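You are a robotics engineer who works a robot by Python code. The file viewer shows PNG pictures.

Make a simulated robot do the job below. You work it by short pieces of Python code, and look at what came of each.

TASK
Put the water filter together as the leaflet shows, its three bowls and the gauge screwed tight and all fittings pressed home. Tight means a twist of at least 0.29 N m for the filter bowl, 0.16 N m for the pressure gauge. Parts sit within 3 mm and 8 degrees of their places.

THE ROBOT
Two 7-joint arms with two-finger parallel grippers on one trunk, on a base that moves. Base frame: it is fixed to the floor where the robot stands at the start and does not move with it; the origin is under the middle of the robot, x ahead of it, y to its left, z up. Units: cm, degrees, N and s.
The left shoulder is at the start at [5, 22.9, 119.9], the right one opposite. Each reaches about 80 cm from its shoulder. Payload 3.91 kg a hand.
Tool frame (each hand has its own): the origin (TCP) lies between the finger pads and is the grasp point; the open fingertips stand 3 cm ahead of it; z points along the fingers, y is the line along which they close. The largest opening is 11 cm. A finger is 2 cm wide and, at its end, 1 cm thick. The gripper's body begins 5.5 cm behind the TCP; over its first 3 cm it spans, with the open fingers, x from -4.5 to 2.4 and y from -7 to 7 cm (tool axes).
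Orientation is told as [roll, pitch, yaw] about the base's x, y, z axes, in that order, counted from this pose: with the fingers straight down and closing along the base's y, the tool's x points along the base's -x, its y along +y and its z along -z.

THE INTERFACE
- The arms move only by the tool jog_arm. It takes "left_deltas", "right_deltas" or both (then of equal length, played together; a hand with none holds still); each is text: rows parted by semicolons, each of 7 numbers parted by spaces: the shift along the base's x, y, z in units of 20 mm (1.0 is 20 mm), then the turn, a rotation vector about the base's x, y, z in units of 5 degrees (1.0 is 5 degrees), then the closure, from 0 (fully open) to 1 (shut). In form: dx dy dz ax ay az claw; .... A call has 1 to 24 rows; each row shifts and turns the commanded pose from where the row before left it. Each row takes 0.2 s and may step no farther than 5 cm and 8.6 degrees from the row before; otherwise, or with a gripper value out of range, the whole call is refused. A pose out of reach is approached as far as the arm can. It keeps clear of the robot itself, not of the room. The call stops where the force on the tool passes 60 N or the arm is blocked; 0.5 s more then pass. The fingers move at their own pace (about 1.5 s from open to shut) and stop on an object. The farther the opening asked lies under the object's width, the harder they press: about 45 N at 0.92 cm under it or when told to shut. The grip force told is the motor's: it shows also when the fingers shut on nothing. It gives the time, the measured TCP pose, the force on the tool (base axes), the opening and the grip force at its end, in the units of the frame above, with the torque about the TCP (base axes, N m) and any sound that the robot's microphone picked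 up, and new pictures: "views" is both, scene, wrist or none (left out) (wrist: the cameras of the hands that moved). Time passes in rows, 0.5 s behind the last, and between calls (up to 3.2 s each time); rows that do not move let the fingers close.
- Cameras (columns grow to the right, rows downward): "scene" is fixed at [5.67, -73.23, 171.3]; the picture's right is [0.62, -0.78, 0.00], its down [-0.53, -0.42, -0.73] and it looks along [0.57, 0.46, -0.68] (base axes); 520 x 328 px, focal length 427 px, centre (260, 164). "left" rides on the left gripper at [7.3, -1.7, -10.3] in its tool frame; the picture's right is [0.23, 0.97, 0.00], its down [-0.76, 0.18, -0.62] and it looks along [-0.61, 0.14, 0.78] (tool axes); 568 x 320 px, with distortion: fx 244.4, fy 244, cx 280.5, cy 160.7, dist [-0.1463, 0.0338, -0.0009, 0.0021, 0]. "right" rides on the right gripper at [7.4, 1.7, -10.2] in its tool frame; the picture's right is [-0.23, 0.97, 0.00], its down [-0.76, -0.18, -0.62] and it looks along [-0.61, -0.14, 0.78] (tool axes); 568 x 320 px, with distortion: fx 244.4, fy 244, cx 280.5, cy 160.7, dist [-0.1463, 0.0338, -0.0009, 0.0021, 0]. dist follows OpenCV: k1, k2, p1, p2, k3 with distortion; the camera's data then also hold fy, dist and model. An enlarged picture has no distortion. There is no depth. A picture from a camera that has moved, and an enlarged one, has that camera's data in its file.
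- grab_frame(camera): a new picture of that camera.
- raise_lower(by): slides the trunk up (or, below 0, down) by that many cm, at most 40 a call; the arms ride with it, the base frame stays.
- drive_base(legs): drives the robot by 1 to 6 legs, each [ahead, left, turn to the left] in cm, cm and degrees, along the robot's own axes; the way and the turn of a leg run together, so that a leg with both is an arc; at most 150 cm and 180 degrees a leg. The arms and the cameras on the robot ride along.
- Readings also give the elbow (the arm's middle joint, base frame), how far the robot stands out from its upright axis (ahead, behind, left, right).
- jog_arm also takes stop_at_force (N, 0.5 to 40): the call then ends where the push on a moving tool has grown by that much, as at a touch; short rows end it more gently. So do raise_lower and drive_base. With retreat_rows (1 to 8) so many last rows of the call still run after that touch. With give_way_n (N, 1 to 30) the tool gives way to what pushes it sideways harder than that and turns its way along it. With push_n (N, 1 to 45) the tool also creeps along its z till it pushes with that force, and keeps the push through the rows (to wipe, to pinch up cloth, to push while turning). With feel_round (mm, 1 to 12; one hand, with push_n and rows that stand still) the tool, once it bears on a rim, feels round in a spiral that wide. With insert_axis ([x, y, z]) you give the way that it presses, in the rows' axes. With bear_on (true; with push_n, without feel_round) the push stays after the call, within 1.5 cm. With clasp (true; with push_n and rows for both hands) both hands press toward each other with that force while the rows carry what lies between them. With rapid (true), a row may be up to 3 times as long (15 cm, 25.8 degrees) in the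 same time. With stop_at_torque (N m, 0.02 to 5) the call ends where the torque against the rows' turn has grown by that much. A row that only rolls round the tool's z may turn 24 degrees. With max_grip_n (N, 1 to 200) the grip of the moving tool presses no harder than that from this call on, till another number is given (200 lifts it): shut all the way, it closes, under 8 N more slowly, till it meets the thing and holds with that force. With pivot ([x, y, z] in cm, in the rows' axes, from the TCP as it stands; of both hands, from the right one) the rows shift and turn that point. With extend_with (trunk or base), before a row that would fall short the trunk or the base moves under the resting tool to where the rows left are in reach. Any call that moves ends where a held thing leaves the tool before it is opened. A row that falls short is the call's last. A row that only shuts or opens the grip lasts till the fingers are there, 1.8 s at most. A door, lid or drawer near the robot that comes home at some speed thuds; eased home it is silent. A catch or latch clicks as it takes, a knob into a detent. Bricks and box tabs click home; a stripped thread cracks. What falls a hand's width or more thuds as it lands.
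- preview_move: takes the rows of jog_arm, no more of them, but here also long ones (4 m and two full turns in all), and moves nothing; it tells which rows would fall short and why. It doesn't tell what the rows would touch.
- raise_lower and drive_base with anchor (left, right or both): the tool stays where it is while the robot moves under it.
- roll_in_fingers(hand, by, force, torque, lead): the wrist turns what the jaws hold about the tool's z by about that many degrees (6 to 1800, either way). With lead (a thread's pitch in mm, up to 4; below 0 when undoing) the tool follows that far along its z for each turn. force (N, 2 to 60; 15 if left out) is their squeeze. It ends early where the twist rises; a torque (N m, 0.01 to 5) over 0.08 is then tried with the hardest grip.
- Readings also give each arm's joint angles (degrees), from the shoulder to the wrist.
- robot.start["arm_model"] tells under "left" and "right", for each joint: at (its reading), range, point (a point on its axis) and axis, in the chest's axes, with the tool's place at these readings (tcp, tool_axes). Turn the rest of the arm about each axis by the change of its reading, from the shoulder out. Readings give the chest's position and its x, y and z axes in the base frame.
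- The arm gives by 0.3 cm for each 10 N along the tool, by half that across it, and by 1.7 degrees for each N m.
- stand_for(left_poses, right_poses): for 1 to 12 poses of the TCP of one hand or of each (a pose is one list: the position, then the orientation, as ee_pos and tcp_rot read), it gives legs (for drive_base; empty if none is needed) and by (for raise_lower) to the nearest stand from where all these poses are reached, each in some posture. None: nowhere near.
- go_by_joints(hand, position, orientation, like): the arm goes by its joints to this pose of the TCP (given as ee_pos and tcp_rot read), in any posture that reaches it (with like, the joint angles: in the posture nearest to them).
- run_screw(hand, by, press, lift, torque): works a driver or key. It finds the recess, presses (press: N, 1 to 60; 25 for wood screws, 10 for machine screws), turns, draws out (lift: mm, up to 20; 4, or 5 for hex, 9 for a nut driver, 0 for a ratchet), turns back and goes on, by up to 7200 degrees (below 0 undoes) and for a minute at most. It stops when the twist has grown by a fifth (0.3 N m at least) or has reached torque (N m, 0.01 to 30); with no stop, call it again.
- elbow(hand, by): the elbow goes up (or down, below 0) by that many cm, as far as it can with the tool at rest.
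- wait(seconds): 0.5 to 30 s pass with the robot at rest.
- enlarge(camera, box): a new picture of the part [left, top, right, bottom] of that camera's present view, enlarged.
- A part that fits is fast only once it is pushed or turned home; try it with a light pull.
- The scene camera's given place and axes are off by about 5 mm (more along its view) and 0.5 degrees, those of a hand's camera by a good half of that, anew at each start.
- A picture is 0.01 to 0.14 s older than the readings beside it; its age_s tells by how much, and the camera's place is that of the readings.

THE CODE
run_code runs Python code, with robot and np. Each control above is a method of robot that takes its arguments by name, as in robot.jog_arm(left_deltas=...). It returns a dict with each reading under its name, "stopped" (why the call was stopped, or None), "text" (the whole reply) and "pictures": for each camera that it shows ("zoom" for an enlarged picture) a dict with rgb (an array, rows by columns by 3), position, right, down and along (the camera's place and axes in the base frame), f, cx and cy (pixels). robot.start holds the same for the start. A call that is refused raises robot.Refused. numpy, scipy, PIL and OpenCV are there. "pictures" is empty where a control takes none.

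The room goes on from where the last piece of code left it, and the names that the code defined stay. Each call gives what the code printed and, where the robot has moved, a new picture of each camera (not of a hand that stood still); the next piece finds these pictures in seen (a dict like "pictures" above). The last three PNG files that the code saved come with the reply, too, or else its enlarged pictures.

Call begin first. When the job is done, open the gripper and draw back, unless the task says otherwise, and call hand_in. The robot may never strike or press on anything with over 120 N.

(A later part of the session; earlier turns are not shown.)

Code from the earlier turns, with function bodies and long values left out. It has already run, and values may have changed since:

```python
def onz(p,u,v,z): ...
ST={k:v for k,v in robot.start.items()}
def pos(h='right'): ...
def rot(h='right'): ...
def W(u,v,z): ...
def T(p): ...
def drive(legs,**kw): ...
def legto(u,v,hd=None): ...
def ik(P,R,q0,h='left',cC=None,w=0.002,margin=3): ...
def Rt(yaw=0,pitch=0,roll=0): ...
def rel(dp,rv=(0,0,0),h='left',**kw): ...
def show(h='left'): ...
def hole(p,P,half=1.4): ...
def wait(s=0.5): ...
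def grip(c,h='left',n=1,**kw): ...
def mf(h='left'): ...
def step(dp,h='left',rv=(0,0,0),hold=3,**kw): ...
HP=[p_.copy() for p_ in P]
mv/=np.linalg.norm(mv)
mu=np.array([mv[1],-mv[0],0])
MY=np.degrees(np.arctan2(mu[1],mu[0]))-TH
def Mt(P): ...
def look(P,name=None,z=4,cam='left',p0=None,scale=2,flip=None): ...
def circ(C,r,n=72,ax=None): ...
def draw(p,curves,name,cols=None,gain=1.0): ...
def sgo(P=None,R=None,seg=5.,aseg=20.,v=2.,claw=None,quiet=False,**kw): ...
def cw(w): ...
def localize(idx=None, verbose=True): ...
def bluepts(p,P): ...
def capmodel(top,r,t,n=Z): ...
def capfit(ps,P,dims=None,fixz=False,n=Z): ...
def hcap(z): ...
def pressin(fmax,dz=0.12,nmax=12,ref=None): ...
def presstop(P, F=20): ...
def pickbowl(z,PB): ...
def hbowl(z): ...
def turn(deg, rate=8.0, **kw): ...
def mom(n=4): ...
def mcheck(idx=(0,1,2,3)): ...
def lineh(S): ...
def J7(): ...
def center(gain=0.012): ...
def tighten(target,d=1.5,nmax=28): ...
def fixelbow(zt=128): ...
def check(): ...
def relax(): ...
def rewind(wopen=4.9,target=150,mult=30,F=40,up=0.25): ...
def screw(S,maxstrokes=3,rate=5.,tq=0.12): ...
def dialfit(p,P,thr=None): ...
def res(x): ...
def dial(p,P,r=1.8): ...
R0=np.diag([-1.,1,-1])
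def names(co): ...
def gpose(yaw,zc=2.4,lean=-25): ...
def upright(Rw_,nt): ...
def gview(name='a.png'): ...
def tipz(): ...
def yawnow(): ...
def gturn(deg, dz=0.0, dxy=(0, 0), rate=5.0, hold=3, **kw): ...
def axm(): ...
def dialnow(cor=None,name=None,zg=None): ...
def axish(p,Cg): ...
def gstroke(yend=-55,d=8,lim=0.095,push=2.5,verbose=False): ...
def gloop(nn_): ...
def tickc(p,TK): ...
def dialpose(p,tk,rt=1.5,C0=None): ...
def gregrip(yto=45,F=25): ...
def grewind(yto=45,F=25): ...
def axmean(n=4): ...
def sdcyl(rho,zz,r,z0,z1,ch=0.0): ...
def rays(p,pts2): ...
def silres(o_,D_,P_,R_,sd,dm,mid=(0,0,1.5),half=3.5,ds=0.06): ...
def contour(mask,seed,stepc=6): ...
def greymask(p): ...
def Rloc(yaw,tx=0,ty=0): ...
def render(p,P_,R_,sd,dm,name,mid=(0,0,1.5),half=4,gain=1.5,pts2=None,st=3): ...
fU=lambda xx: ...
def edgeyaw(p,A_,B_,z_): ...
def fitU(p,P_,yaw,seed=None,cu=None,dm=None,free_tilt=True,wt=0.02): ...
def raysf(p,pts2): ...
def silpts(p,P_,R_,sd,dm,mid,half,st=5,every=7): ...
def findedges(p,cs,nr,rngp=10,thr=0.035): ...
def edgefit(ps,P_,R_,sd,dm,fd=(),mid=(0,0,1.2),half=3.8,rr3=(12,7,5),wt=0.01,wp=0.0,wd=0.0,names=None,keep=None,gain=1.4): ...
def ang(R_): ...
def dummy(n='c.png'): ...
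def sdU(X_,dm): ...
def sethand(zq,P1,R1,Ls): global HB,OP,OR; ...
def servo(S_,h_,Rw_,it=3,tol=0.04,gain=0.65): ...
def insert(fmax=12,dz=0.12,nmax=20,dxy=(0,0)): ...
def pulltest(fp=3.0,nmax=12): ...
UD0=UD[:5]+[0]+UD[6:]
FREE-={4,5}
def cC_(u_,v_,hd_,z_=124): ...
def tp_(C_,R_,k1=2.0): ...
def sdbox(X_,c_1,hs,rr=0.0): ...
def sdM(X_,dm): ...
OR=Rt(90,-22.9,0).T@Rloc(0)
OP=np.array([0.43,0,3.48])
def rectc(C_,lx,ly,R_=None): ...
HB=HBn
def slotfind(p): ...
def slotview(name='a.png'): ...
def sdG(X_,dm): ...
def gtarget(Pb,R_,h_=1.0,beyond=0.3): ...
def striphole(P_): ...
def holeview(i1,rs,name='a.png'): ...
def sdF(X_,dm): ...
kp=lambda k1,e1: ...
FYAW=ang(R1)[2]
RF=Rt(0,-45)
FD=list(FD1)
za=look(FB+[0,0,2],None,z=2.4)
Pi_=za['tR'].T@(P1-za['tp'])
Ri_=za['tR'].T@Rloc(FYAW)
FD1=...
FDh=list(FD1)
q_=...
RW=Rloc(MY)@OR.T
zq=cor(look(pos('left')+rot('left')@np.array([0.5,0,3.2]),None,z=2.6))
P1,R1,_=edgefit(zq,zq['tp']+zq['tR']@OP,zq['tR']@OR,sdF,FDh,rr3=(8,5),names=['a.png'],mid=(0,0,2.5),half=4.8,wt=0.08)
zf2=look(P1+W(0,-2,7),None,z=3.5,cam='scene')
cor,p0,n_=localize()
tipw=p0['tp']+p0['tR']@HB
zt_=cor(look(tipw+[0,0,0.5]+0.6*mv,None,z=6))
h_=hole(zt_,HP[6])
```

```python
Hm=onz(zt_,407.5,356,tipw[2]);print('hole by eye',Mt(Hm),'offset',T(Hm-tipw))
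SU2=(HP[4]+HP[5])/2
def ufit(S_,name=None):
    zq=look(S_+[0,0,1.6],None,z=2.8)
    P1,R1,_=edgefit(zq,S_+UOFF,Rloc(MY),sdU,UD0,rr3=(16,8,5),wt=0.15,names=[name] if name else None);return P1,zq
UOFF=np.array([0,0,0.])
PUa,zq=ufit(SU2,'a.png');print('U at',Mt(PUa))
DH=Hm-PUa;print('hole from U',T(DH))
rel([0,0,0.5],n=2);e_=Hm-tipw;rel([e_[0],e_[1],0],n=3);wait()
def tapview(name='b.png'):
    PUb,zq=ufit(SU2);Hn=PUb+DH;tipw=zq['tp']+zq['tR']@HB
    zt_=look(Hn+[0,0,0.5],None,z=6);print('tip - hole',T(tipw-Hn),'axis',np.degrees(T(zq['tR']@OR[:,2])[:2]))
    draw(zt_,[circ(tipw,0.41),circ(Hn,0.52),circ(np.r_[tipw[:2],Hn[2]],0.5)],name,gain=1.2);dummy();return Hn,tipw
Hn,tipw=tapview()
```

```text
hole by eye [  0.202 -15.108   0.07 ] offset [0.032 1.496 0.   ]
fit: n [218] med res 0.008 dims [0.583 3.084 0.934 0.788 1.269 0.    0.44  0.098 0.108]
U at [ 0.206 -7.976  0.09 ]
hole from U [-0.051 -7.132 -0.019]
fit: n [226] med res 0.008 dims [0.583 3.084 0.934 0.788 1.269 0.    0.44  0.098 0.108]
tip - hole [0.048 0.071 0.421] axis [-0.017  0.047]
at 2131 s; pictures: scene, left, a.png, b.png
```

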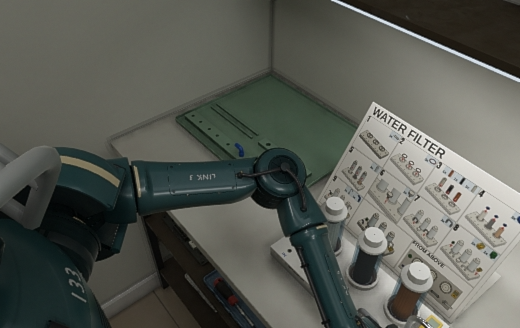

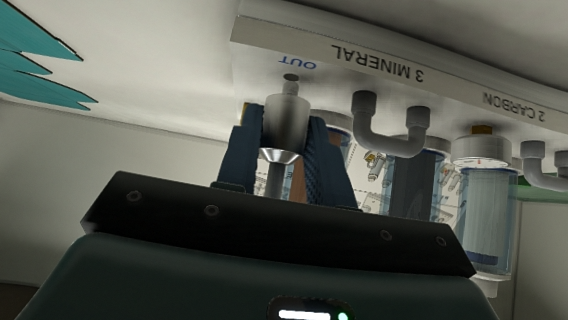

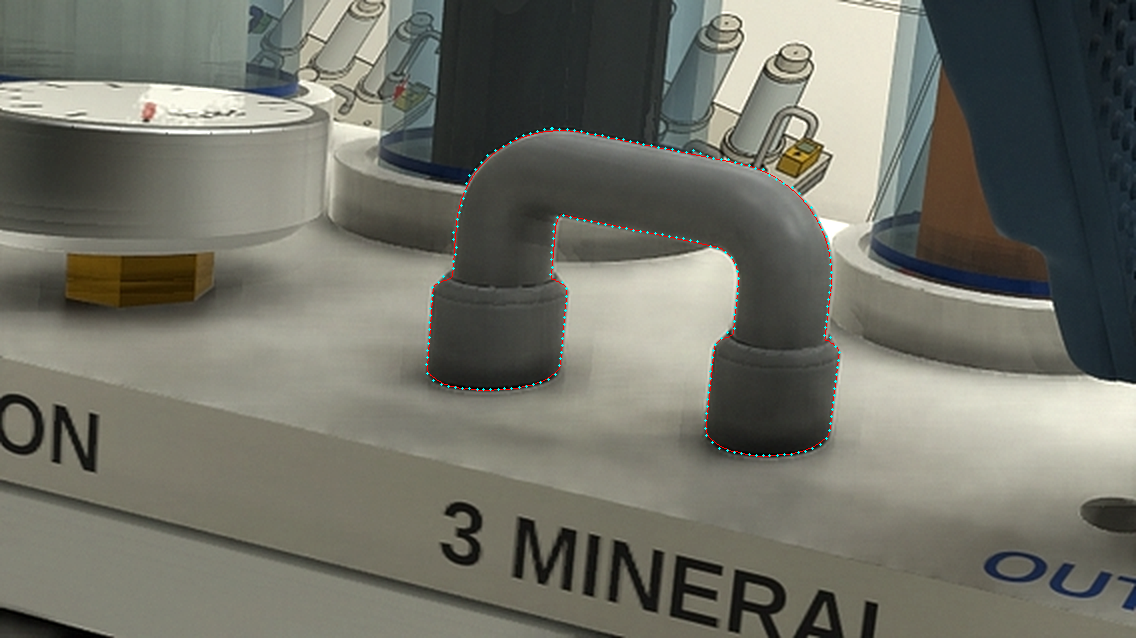

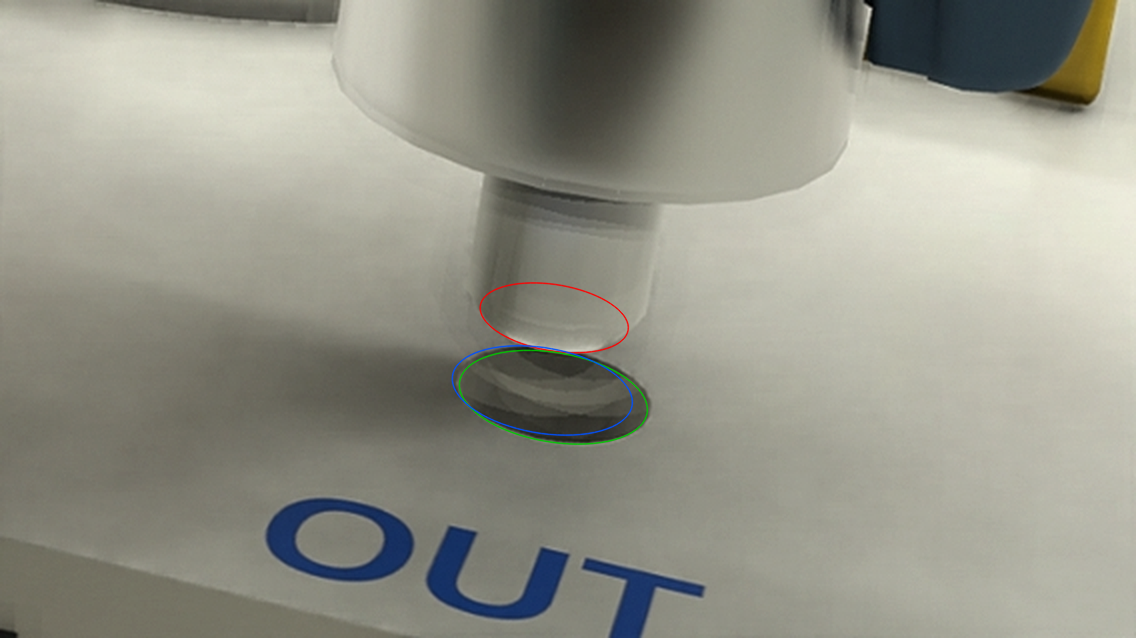

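```python
FREE.discard(6)
insert(5,dxy=(-0.035,-0.045),nmax=22)
Hn,tipw=tapview('a.png')
```

```text
tip [  0.178 -14.998   0.277] F [ 0.207  0.271 -1.46 ] M [ 0.04  0.03 -0.02] 
  tip [  0.209 -15.093   0.227] F [ 0.652  0.061 -1.07 ] M [ 0.04  0.06 -0.01] 
  tip [  0.254 -15.063  -0.063] F [ 0.309  0.273 -1.09 ] M [0.   0.04 0.01] 
  tip [  0.201 -15.147  -0.143] F [ 0.05  -0.132 -1.26 ] M [ 0.02  0.   -0.04] 
  tip [  0.211 -15.144  -0.183] F [-0.161  0.128 -1.37 ] M [-0.01 -0.    0.01] 
  tip [  0.235 -15.026  -0.433] F [-0.239 -0.124 -1.16 ] M [0.03 0.03 0.  ] 
  tip [  0.304 -14.962  -0.533] F [-0.973 -0.091 -0.82 ] M [0.02 0.   0.02] 
  tip [  0.304 -14.962  -0.583] F [-0.241 -0.442 -0.84 ] M [-0.03 -0.03  0.01] 
  tip [  0.185 -14.978  -0.583] F [-0.361  0.197 -0.94 ] M [ 0.01  0.02 -0.01] 
  tip [  0.247 -15.026  -0.843] F [ 0.037  0.203 -1.04 ] M [0.07 0.02 0.01] 
  tip [  0.215 -15.06   -0.89 ] F [ 0.781  1.851 -0.39 ] M [ 0.09 -0.03  0.09] 
  tip [  0.198 -15.037  -1.103] F [ 0.71   0.822 -0.04 ] M [0.1  0.01 0.01] 
  >> heard: snap
  tip [  0.283 -14.995  -1.286] F [ 0.725  0.334 -0.63 ] M [ 0.01 -0.02 -0.04] 
  tip [  0.281 -14.985  -1.286] F [ 2.008 -1.125  2.57 ] M [ 0.08  0.08 -0.02] 
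  tip [  0.288 -14.996  -1.28 ] F [ 2.471 -1.085  4.89 ] M [0.05 0.08 0.01] 
  tip [  0.302 -14.99   -1.281] F [2.98  1.536 8.4  ] M [ 0.1   0.01 -0.02] 
fit: n [227] med res 0.005 dims [0.583 3.084 0.934 0.788 1.269 0.    0.44  0.098 0.108]
tip - hole [ 0.012 -0.022 -1.281] axis [-0.338 -0.01 ]
at 2147 s; pictures: scene, left, a.png
```

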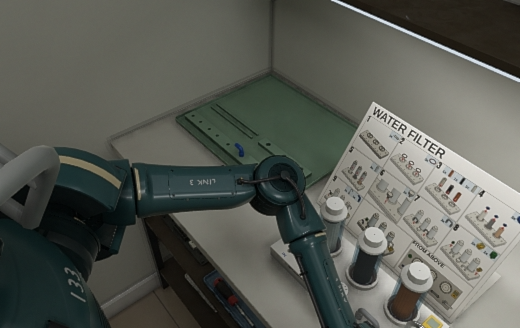

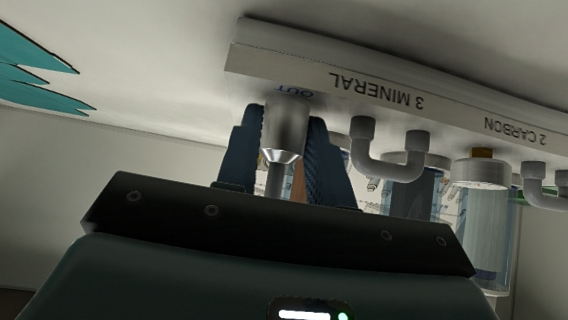

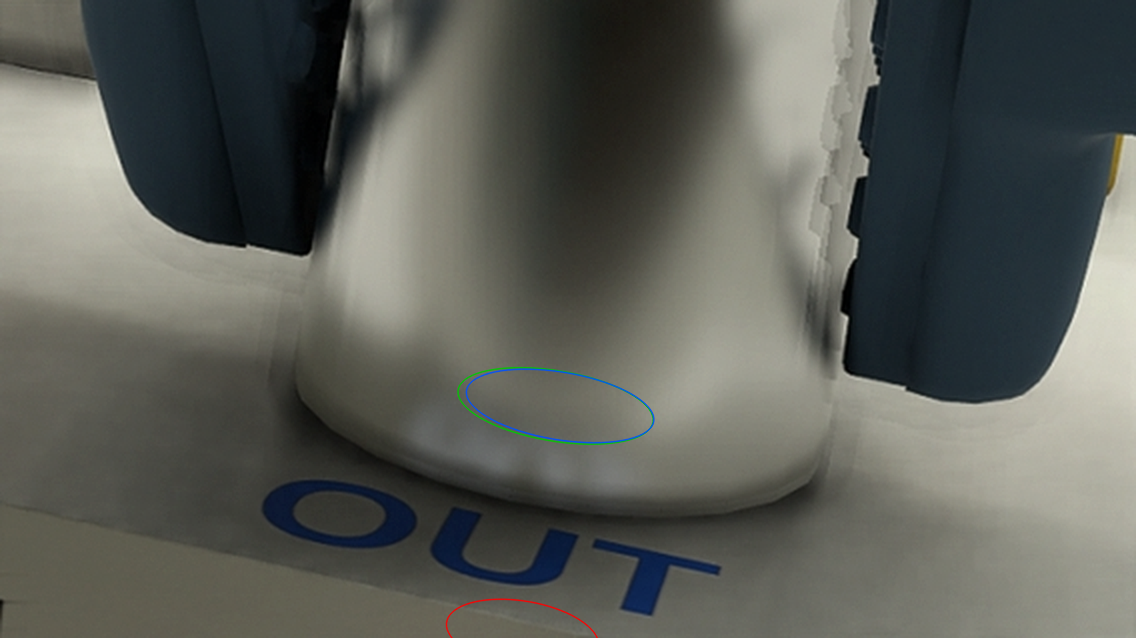

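```python
insert(14,nmax=6)
ok_=pulltest(fp=4.5)
if ok_:
    step([0,0,0.1],hold=1);grip(cw(3.6),n=2);rel(-rot('left')[:,2]*5+W(-1,0,0),n=8,stop_at_force=4);show()
    sgo(W(55,-61,105),Rt(0,-25),claw=cw(6));wait()
    zf1=look(HP[6]+W(0,-2,7),None,z=1.5)
    render(zf1,HP[6],Rloc(MY),sdF,FD,'a.png',mid=(0,-1.5,7),half=8,gain=1.1)
dummy()
```

```text
tip [  0.294 -14.99   -1.284] F [1.693 0.731 9.9  ] M [ 0.13 -0.01 -0.01] 
  tip [  0.294 -14.99   -1.284] F [0.145 1.67  9.58 ] M [ 0.09 -0.06  0.04] 
  tip [  0.284 -14.989  -1.284] F [-0.01   2.977 13.21 ] M [ 0.15  0.01 -0.02] 
  tip [  0.3   -14.997  -1.278] F [-1.285  2.257 15.1  ] M [ 0.16 -0.05 -0.01] 
  pull -1.28 [-0.721 -1.049  1.5  ]
  pull -1.29 [ 0.974 -3.175 -0.34 ]
  pull -1.29 [-0.341 -0.73  -0.13 ]
  pull -1.29 [-0.52  -0.104 -0.54 ]
  pull -1.29 [-0.53  -0.475 -3.9  ]
  pull -1.29 [ 0.101 -3.254 -5.68 ]
held [  0.281 -14.988  -1.286] [0.83  4.421 6.05 ]
left uvz [ 57.915 -59.768  96.15 ] rpy [  0.  -44.9  -0.8] F [-0.24 -0.77 -0.5 ] M [-0.022  0.005 -0.03 ] w 3.58 g 0.1 | J [  82.   19. -111.   92.   42.  -90.  124.] elb [ 55. -34. 122.] stop: None
left uvz [ 54.726 -61.094 104.89 ] rpy [  0.2 -24.8   0. ] F [ 0.174  0.141 -0.2  ] M [-0.031  0.003  0.   ] w 5.99 g 0.1 | J [ 89.  22. -97.  94.  66. -92. 113.] elb [ 56. -33. 126.] stop: None
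at 2171 s; pictures: scene, left, a.png
```

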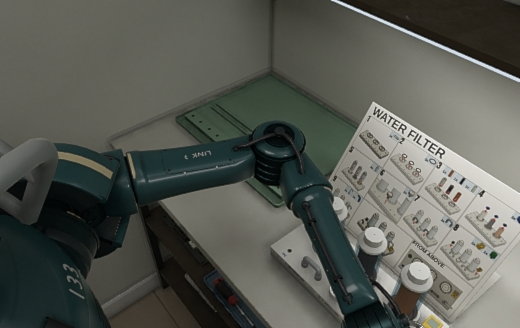

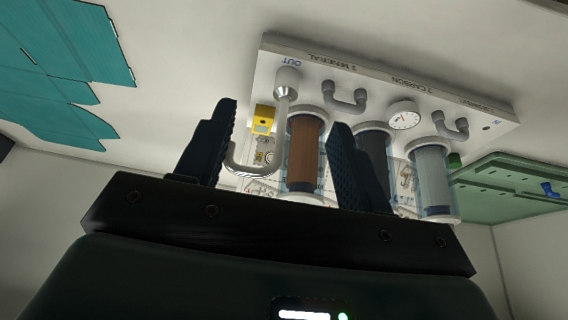

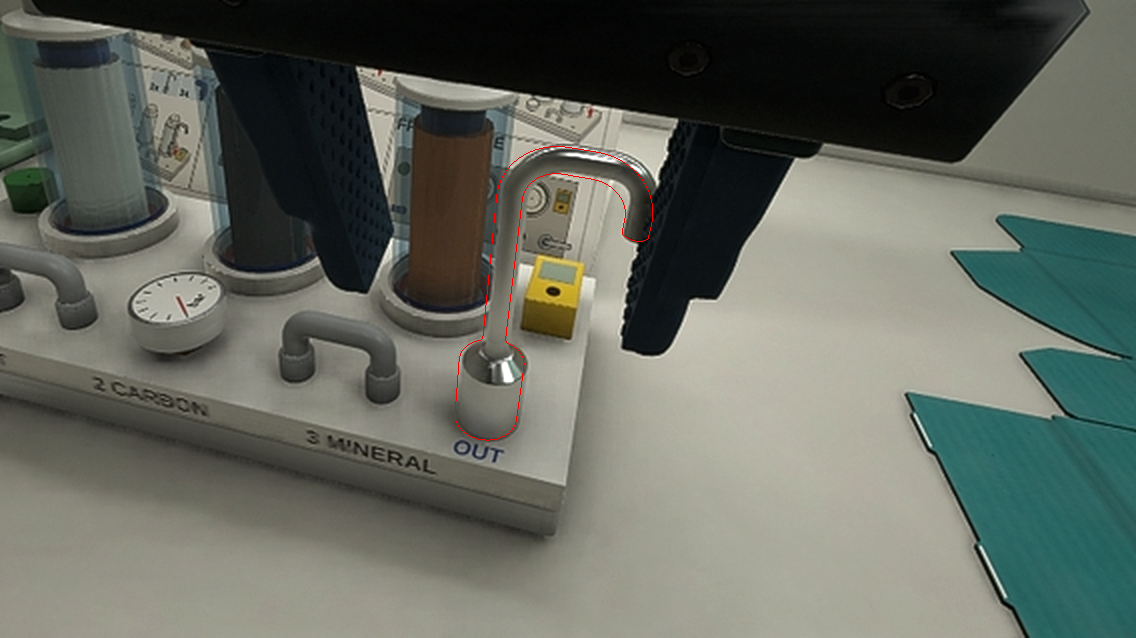

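```python
sgo(W(56,-45,106),Rt(0,-20),quiet=True)
sgo(W(61,-26,106),Rt(0,-15),quiet=True)
sgo(W(64,-14,105),Rt(0,-12))
drive([legto(17,-30)]);show()
EB=W(76.3,3.6,87.87);RE=Rt(-89.5,-30)
sgo(W(73,0,102),Rt(-45,-20),claw=cw(3.0),aseg=12)
sgo(gtarget(EB,RE,2.0,0.0)+[0,0,4.5],RE,aseg=12);wait()
za=look(EB+W(0,1,1.8),'a.png',z=3.2);zb=look(EB+W(0,1,3),'b.png',z=6,cam='scene');dummy()
```

```text
left uvz [ 63.869 -14.012 104.8  ] rpy [ -0.4 -11.9  -0.2] F [-0.4    0.424 -0.1  ] M [-0.035 -0.028 -0.02 ] w 5.99 g 0.0 | J [ 85. 111. -93. 120.  79. -75.  50.] elb [ 39.   7. 127.] stop: None
base [  9.49 -33.23 -52.5 ] uv [ 16.404 -30.417] hd -40.1 chest [ 16.937 -30.279 126.27 ] out [34.5, 29.5, 57.7, 58.4] trunk [-48.3, 2.0]
left uvz [ 72.288  -8.25  104.7  ] rpy [ -0.3 -11.9  -0.2] F [ 0.024  0.824 -0.1  ] M [-0.014  0.017 -0.02 ] w 5.99 g 0.0 | J [ 85. 111. -93. 120.  79. -75.  50.] elb [ 47.  13. 127.] stop: None
left uvz [ 72.994  -0.19  102.07 ] rpy [ -0.1 -20.2 -45.2] F [-0.291  0.858  0.5  ] M [-0.012  0.008  0.01 ] w 2.99 g 0.1 | J [  88.  124. -101.  108.   96.  -59.  -24.] elb [ 41.  15. 126.] stop: None
left uvz [76.314  5.199 96.91 ] rpy [ -0.1 -29.8 -89.3] F [ 0.922 -0.002  0.2  ] M [0.003 0.031 0.   ] w 2.99 g 0.1 | J [ 104.  110. -123.   69.  124.  -73. -100.] elb [ 48.  13. 124.] stop: None
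at 2192 s; pictures: scene, right, left, a.png, b.png
```

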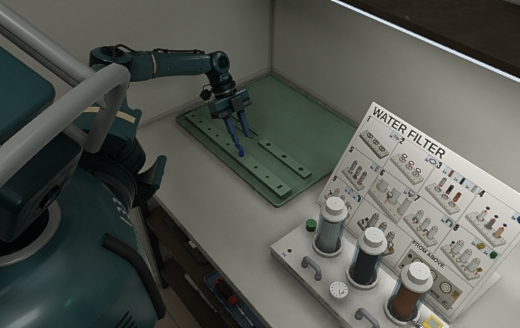

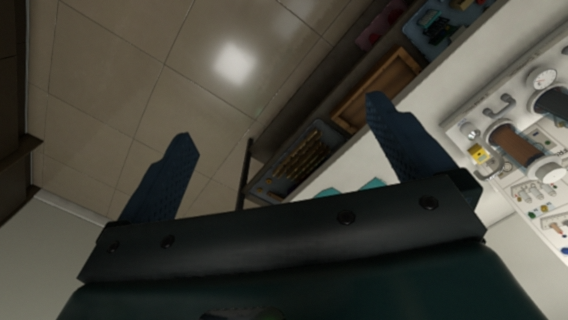

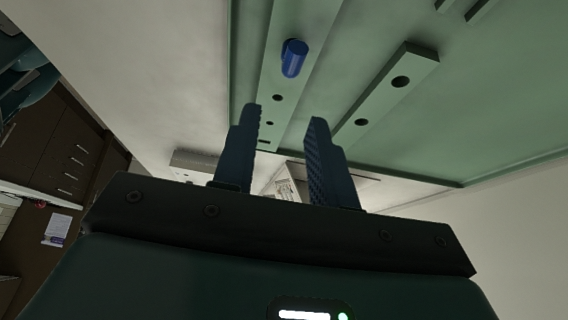

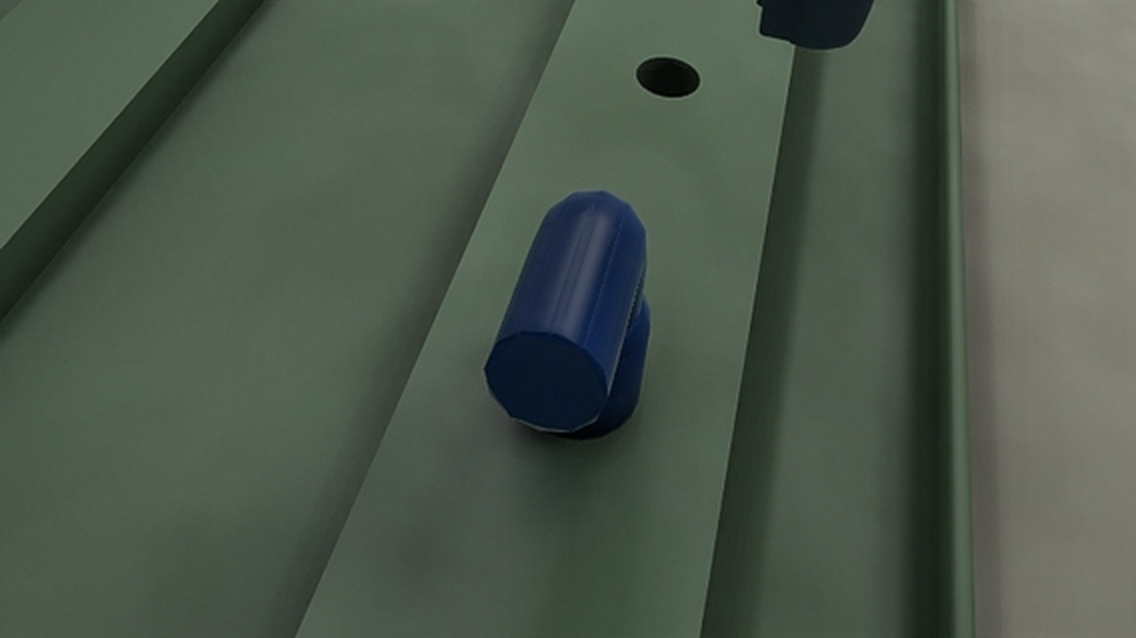

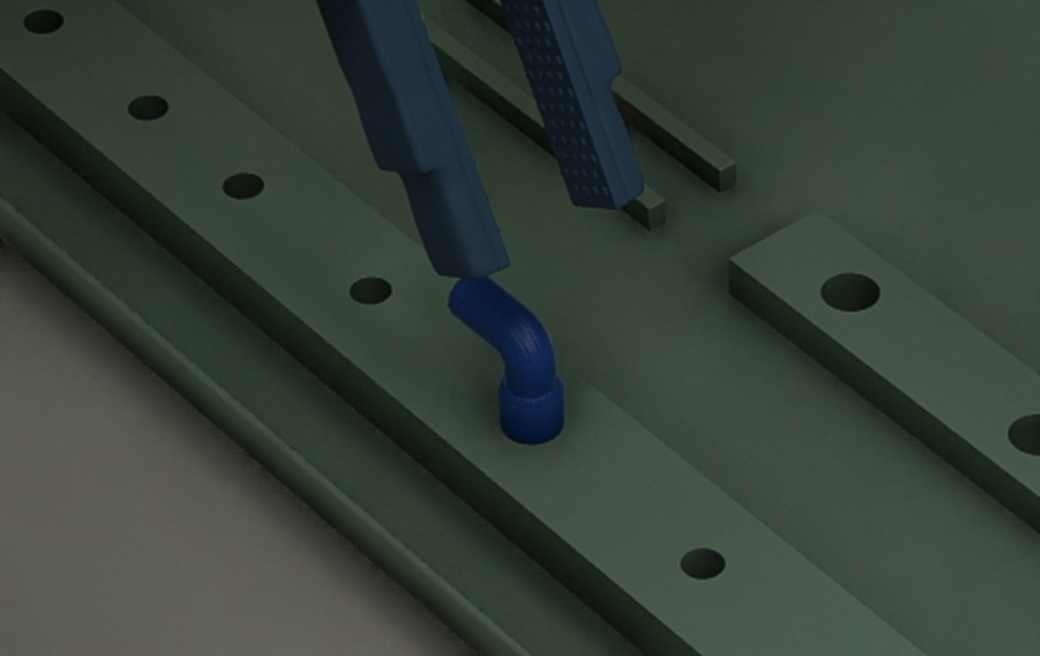

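```python
def sdE(X_,dm):
    rt,H_,rb,La,rc_,hc,Ls,rs=dm[:8];x_,y_,z_=X_[...,0],X_[...,1],X_[...,2]
    qx,qy=rb-y_,z_-(H_-rb)
    d2=np.hypot(np.maximum(qx,0),np.maximum(qy,0))+np.minimum(np.maximum(qx,qy),0)-rb
    d=np.maximum(np.maximum(np.hypot(d2,x_)-rt,0.4-z_),y_-La);rho=np.hypot(x_,y_)
    d=np.minimum(d,sdcyl(rho,z_,rc_,0,hc,0.06))
    if Ls>0: d=np.minimum(d,sdcyl(rho,z_,rs,-Ls,0.1,0.09))
    return d
ED=[0.6,2.9,1.0,2.9,0.79,1.27,0,0.47]
ke_=dict(mid=(0,1,1.3),half=3.3)
P1,R1,_=edgefit([za],W(76.3,3.7,87.87),Rloc(0.5),sdE,ED,rr3=(25,14),wt=0.1,wp=0.1,**ke_);print(T(P1),ang(R1))
P1,R1,ED1=edgefit([za,zb],P1,R1,sdE,ED,fd=(0,1,2,3,4),rr3=(12,8,5),wt=0.05,wd=0.1,names=['a.png','b.png'],**ke_);print(T(P1),ang(R1));dummy()
```

```text
fit: n [87] med res 0.010 dims [0.6  2.9  1.   2.9  0.79 1.27 0.   0.47]
[76.25   3.585 87.113] [3.285 0.712 0.524]
fit: n [88, 45] med res 0.007 dims [0.595 2.94  1.321 2.915 0.754 1.27  0.    0.47 ]
[76.17   4.148 87.732] [3.368 0.36  1.58 ]
at 2192 s; pictures: a.png, b.png
```

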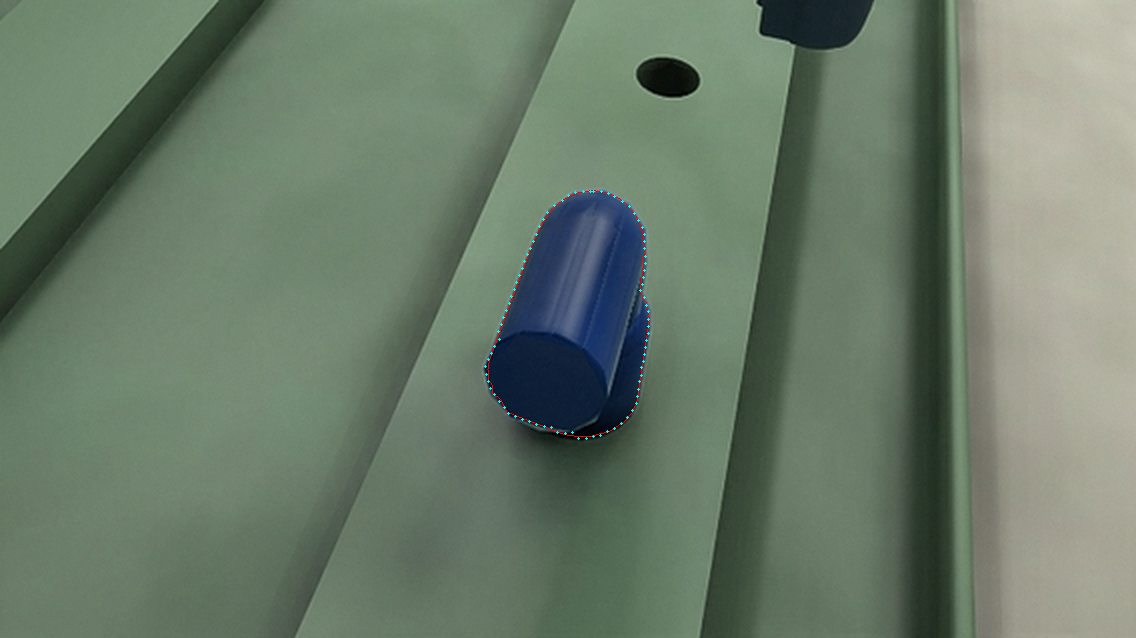

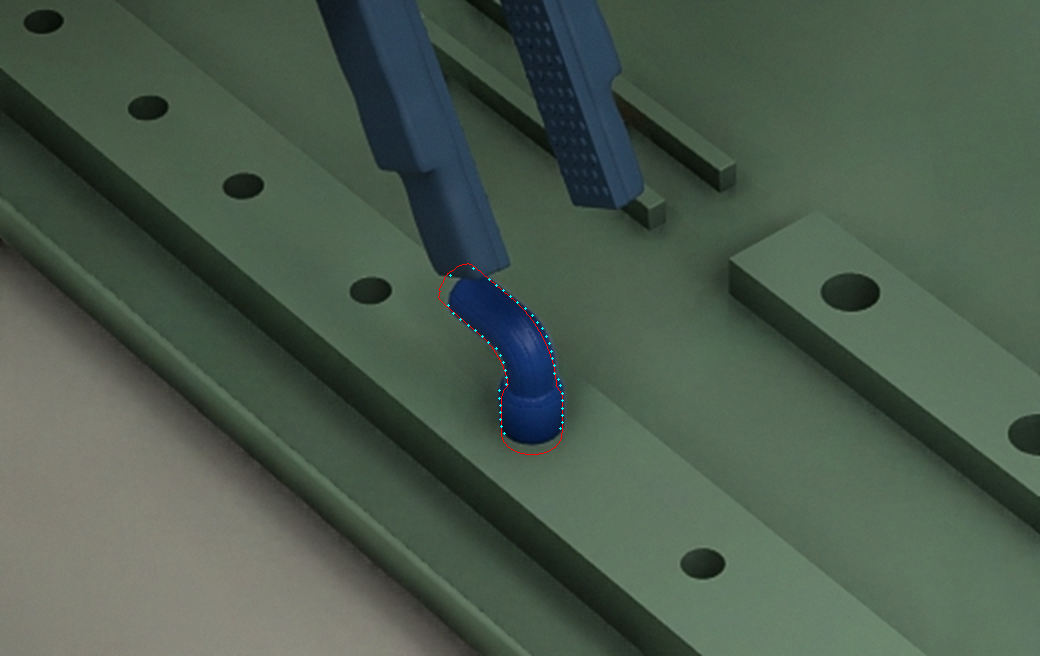

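```python
ED=[0.6,2.7,1.1,2.6,0.78,1.27,0,0.47]
P1,R1,ED1=edgefit([za,zb],W(76.25,4.2,87.87),Rloc(0.5),sdE,ED,fd=(1,2,3),rr3=(14,9,5),wt=0.5,wp=0.15,wd=0.03,names=['a.png','b.png'],**ke_);print(T(P1),ang(R1))
h_=hole(za,W(76.4,-2.2,87.87));print(T(h_[0]),h_[1]);dummy()
```

```text
fit: n [86, 47] med res 0.009 dims [0.6   2.783 0.85  2.494 0.78  1.27  0.    0.47 ]
[76.201  4.133 87.765] [0.002 0.001 0.498]
[76.272 -2.292 87.87 ] 0.5298705544217498
at 2192 s; pictures: a.png, b.png
```

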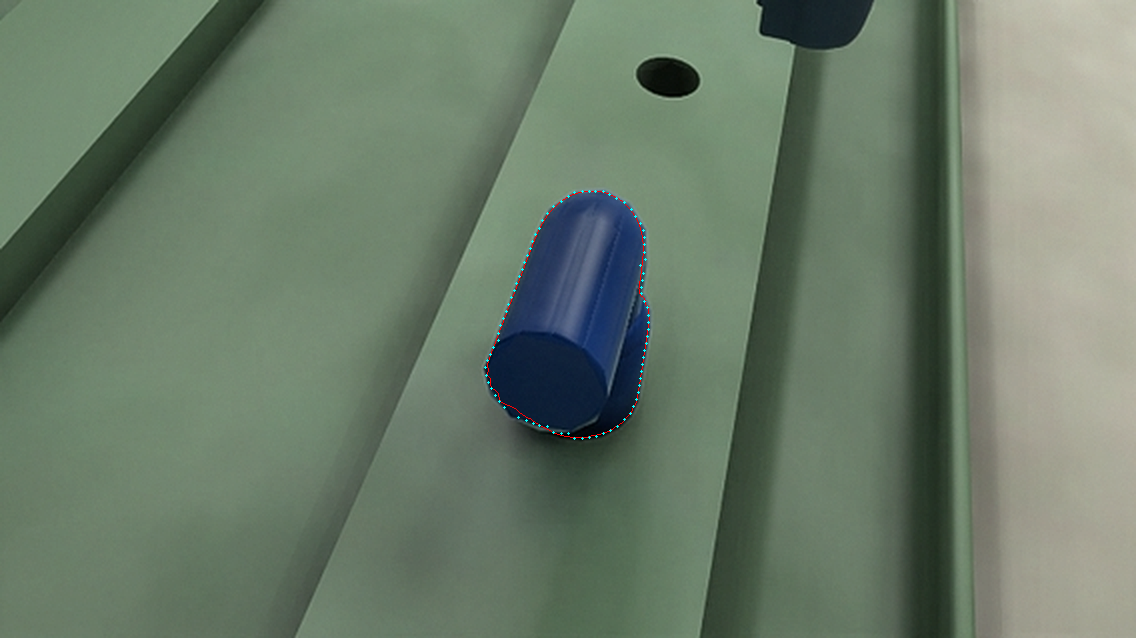

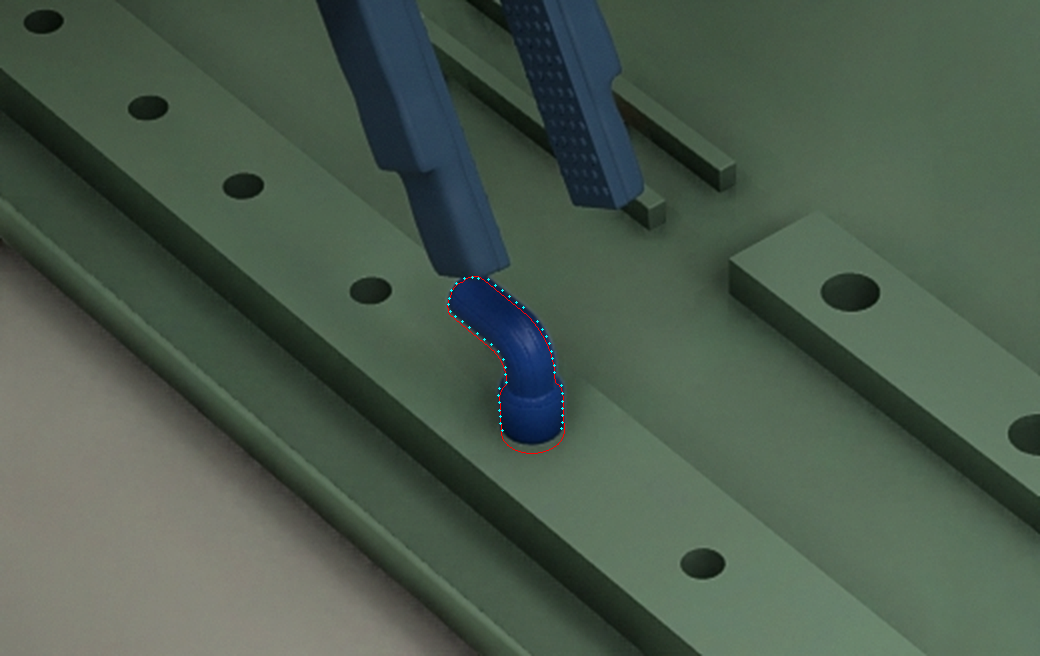

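```python
ED=[0.6,2.68,1.0,2.5,0.78,1.27,0,0.47]
P1,R1,ED1=edgefit([za],W(76.19,4.23,87.87),Rloc(0.5),sdE,ED,fd=(1,3),rr3=(10,6,5),wt=0.5,wp=0.5,wd=0.03,**ke_);print(T(P1),ang(R1));ED=list(ED1);EB=P1.copy()
PG=gtarget(EB,RE,2.0,-0.05);e_=PG-za['tp'];print(T(e_))
rel([e_[0]*.85,e_[1]*.85,0],n=1,claw=cw(2.6));rel([0,0,e_[2]],n=10,stop_at_force=3);wait();show()
za=look(EB+W(0,1,1.6),None,z=3.2)
P1,R1,_=edgefit([za],EB,Rloc(0.5),sdE,ED,rr3=(20,10,5),wt=0.3,wp=0.05,names=['a.png'],**ke_)
lo_=za['tR'].T@(gtarget(P1,RE,2.0,-0.05)-za['tp']);print('off',lo_,T(P1),ang(R1))
zb=look(EB+W(0,1,2),'b.png',z=6,cam='scene');dummy()
```

```text
fit: n [87] med res 0.007 dims [0.6   2.818 1.    2.545 0.78  1.27  0.    0.47 ]
[76.178  4.211 87.868] [ 0.003 -0.022  0.512]
[-0.102  0.563 -4.363]
left uvz [76.332  5.674 92.59 ] rpy [ -0.2 -29.7 -89.2] F [-0.379  0.326  0.1  ] M [ 0.005  0.022 -0.01 ] w 2.6 g 0.0 | J [ 110.  107. -137.   63.  130.  -68. -107.] elb [ 50.  11. 123.] stop: None
fit: n [103] med res 0.004 dims [0.6   2.818 1.    2.545 0.78  1.27  0.    0.47 ]
off [ 0.157 -0.115 -0.029] [76.167  4.255 87.996] [-1.37  -0.923  0.497]
at 2195 s; pictures: scene, left, a.png, b.png
```

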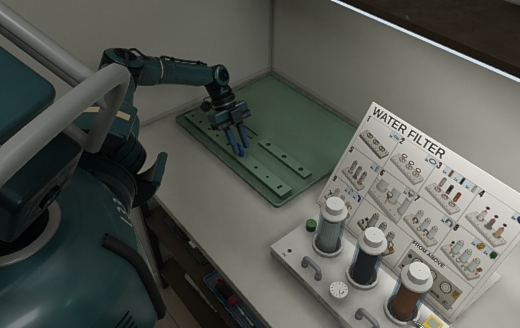

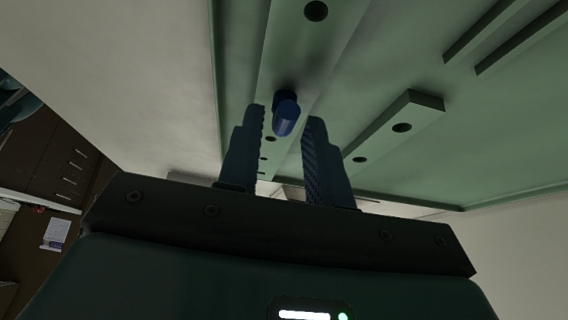

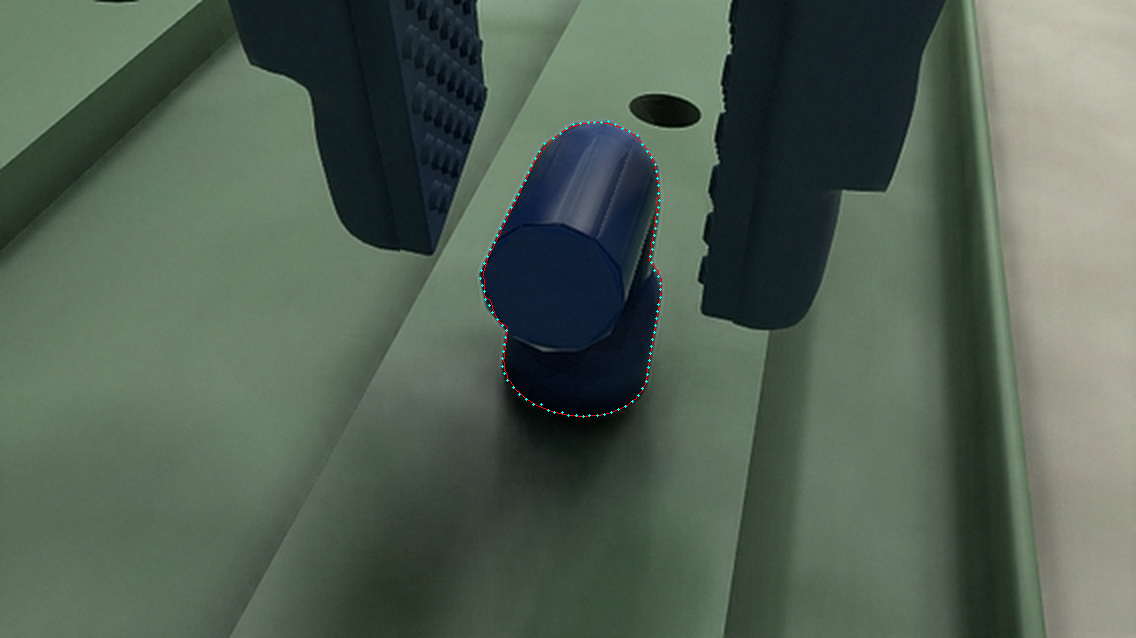

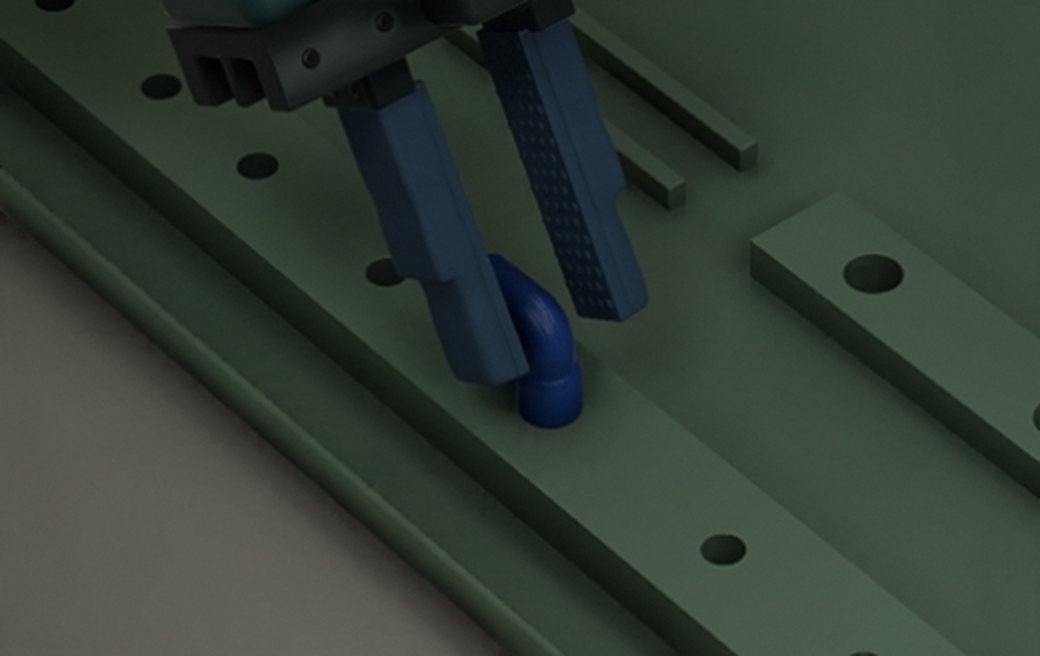

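```python
rel(za['tR']@np.array([lo_[0]*.6,lo_[1]*.7,0]),n=1)
grip(1.0,n=2,max_grip_n=22);step([0,0,0]);show();print(mf())
assert 0.9<ST['left_width']<1.35
Pi_=za['tR'].T@(P1-za['tp'])-[lo_[0]*.6,0,0];Pi_[1]=0;Ri_=Rt(-90,-29.7,0).T@Rloc(0)
rel([0,0,1.8],n=7,stop_at_force=8);show();rel([0,0,2.5],n=3);wait()
zq=look(pos('left')+rot('left')@np.array([0.9,0,4.0]),None,z=3.5)
EDh=ED[:6]+[1.22,0.47];ke2=dict(mid=(0,1,0.9),half=3.4)
P1,R1,ED1=edgefit([zq],zq['tp']+zq['tR']@Pi_,zq['tR']@Ri_,sdE,EDh,fd=(6,7),wd=0.05,rr3=(16,8,5),wt=0.3,wp=0.05,names=['a.png'],**ke2)
print(Pi_,zq['tR'].T@(P1-zq['tp']),ang(R1));EDh=list(ED1);OP=zq['tR'].T@(P1-zq['tp']);OR=Ri_;HB=OP+OR@np.array([0,0,-EDh[6]])
RW=Rloc(MY)@OR.T;print(ang(RW@R0))
sgo(W(69,-5,100),RW)
sgo(W(65,-20,100),RW)
sgo(HP[0]+W(0,1.3,2.5)-RW@HB,RW);wait()
zq=look(HP[0]+[0,0,2.5],'b.png',z=2.2);dummy()
```

```text
left uvz [76.16   5.759 92.61 ] rpy [ -0.2 -29.7 -89.2] F [-0.619 -0.443  0.3  ] M [-0.02  -0.004  0.   ] w 1.22 g 16.0 | J [ 110.  107. -137.   63.  130.  -68. -107.] elb [ 49.  11. 123.] stop: None
[-0.022 -0.087 -0.23 ]
left uvz [76.165  5.688 94.2  ] rpy [ -0.2 -29.7 -89.2] F [-0.434  0.109  0.4  ] M [ 0.004 -0.02   0.03 ] w 1.25 g 21.8 | J [ 107.  108. -130.   65.  128.  -70. -104.] elb [ 49.  12. 123.] stop: None
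fit: n [117] med res 0.006 dims [0.6   2.818 1.    2.545 0.78  1.27  1.194 0.486]
[0.994 0.    4.734] [0.952 0.017 4.819] [-0.041  0.195  0.688]
[  0.    -29.7   -90.382]
left uvz [ 69.188  -4.907 100.11 ] rpy [  0.2 -29.5 -90.4] F [-0.684 -0.15   0.6  ] M [-0.01  -0.002 -0.02 ] w 1.25 g 21.6 | J [  97.  122. -112.  104.  112.  -66.  -76.] elb [ 42.  14. 124.] stop: None
left uvz [ 64.737 -19.729  99.83 ] rpy [  0.  -29.9 -90.4] F [ 0.801 -0.848 -0.5  ] M [ 0.031 -0.003 -0.01 ] w 1.25 g 21.5 | J [  95.  110. -117.  125.   97.  -49.  -44.] elb [ 48.  12. 126.] stop: None
left uvz [ 63.769 -27.344  97.89 ] rpy [  0.1 -29.9 -90.4] F [ 1.072 -0.686  0.3  ] M [ 0.011 -0.049  0.03 ] w 1.25 g 22.4 | J [  92.   95. -120.  126.   85.  -40.  -23.] elb [ 55.   8. 126.] stop: None
at 2212 s; pictures: scene, left, a.png, b.png
```

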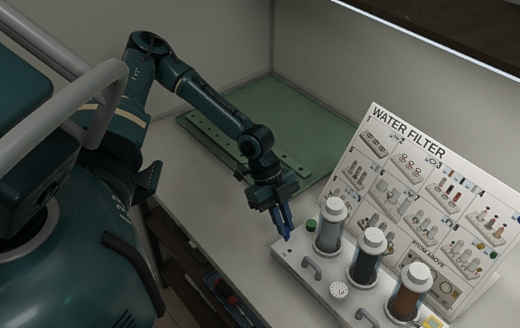

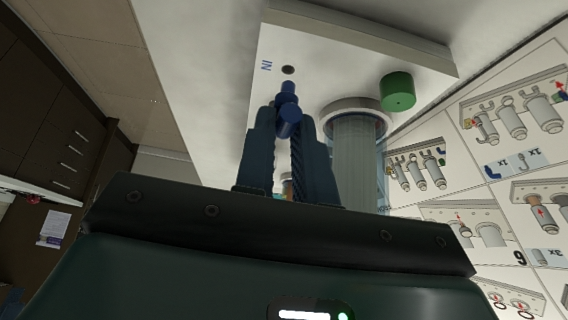

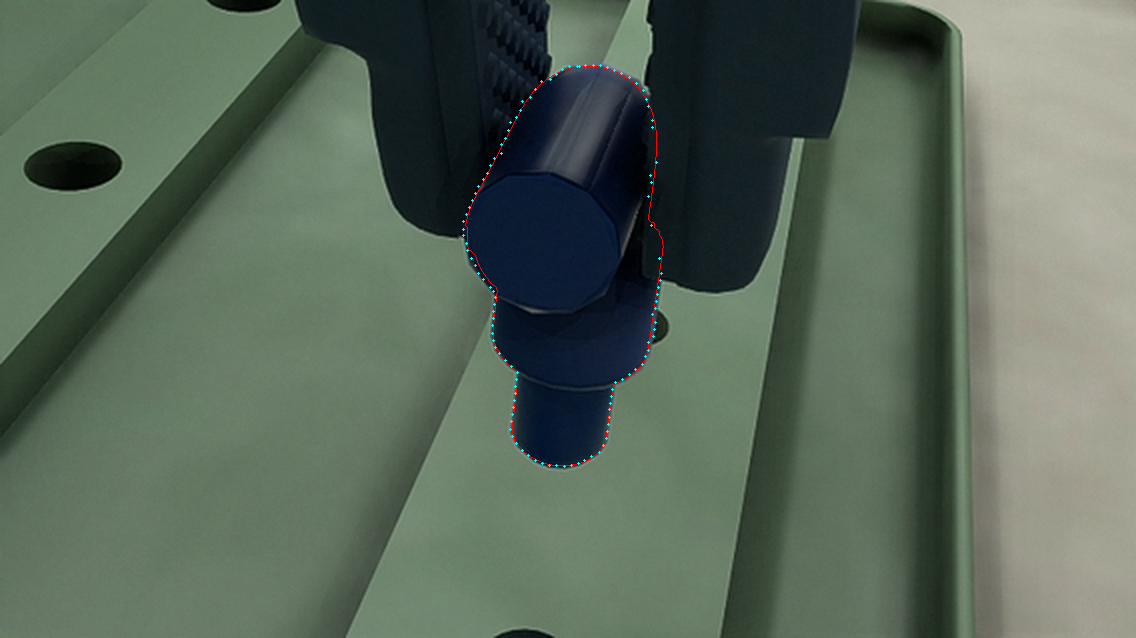

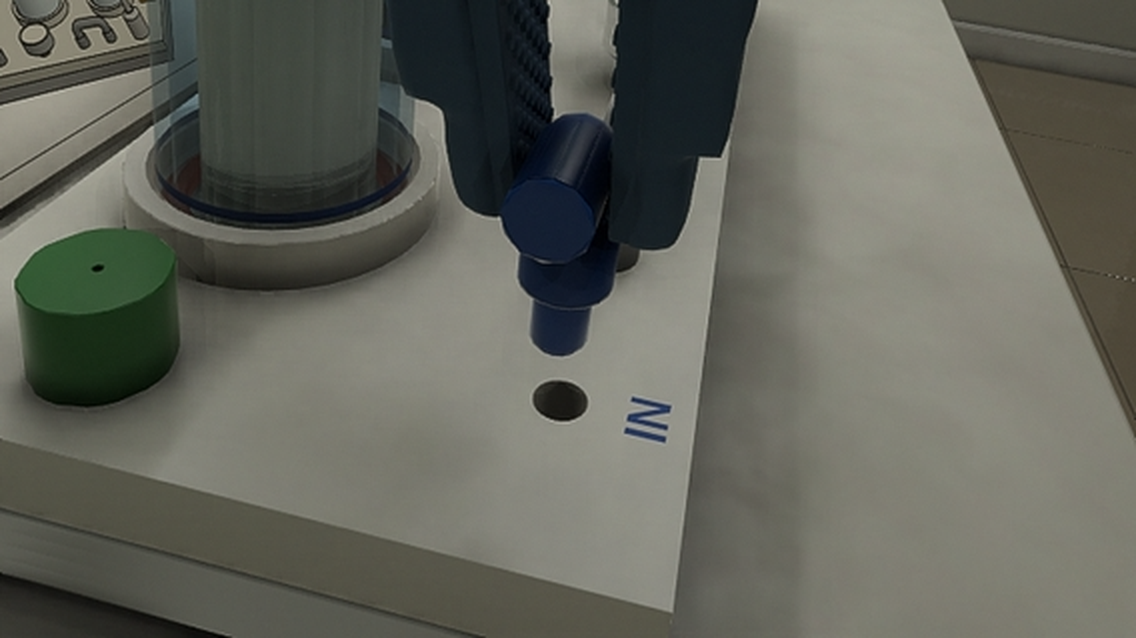

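```python
cor,p0=servo(HP[0]+1.5*mu,0.9,RW,it=1)
rel([0,0,-1.4],n=14,stop_at_force=2)
for i_ in range(6):
    step([0,0,-0.05],hold=4);print(mf())
    if mf()[2]>1.0:break
cor,p0,n_=localize();tipw=p0['tp']+p0['tR']@HB;print('tip by model',Mt(tipw));show()
zt_=cor(look(tipw+[0,0,0.5]-0.6*mu,None,z=6));h_=hole(zt_,np.r_[HP[0][:2],tipw[2]]);print(h_ and (Mt(h_[0]),h_[1:]))
draw(zt_,[circ(tipw,0.40),circ(tipw+[0,0,0.09],0.49),circ(HP[0],0.52)],'a.png',gain=1.3);dummy()
```

```text
n 1 err [ 1.478 -1.285 -1.576] [ 0.222 -0.015 -0.03 ]
  n 1 err [-0.082  0.227 -0.134] [ 0.192  0.004 -0.048]
  >> stopped in row 12 (left hand): the force on the tool changed by as much as was asked; the commanded pose now lies on the row's line, as far along as the tool got
STOPPED: stopped in row 12 (left hand): the force on the tool changed by as much as was asked; the commanded pose now lies on the row's line, as far along as the tool got
[-0.27   0.575  2.21 ]
loc [0] [ 0.112  0.016 -0.017] [ 0.001 -0.015  0.016] cost 0.6
tip by model [ 1.662 14.798 -0.034]
left uvz [ 65.517 -28.772  95.35 ] rpy [  0.1 -29.5 -90.5] F [-0.293 -0.064  1.1  ] M [-0.041  0.001  0.03 ] w 1.25 g 22.0 | J [  89.   88. -121.  120.   85.  -35.  -22.] elb [ 57.   6. 126.] stop: None
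(array([-0.   , 14.972, -0.034]), (np.float64(0.5288483958958343), np.float64(0.0009240728256602049)))
at 2217 s; pictures: scene, left, a.png
```

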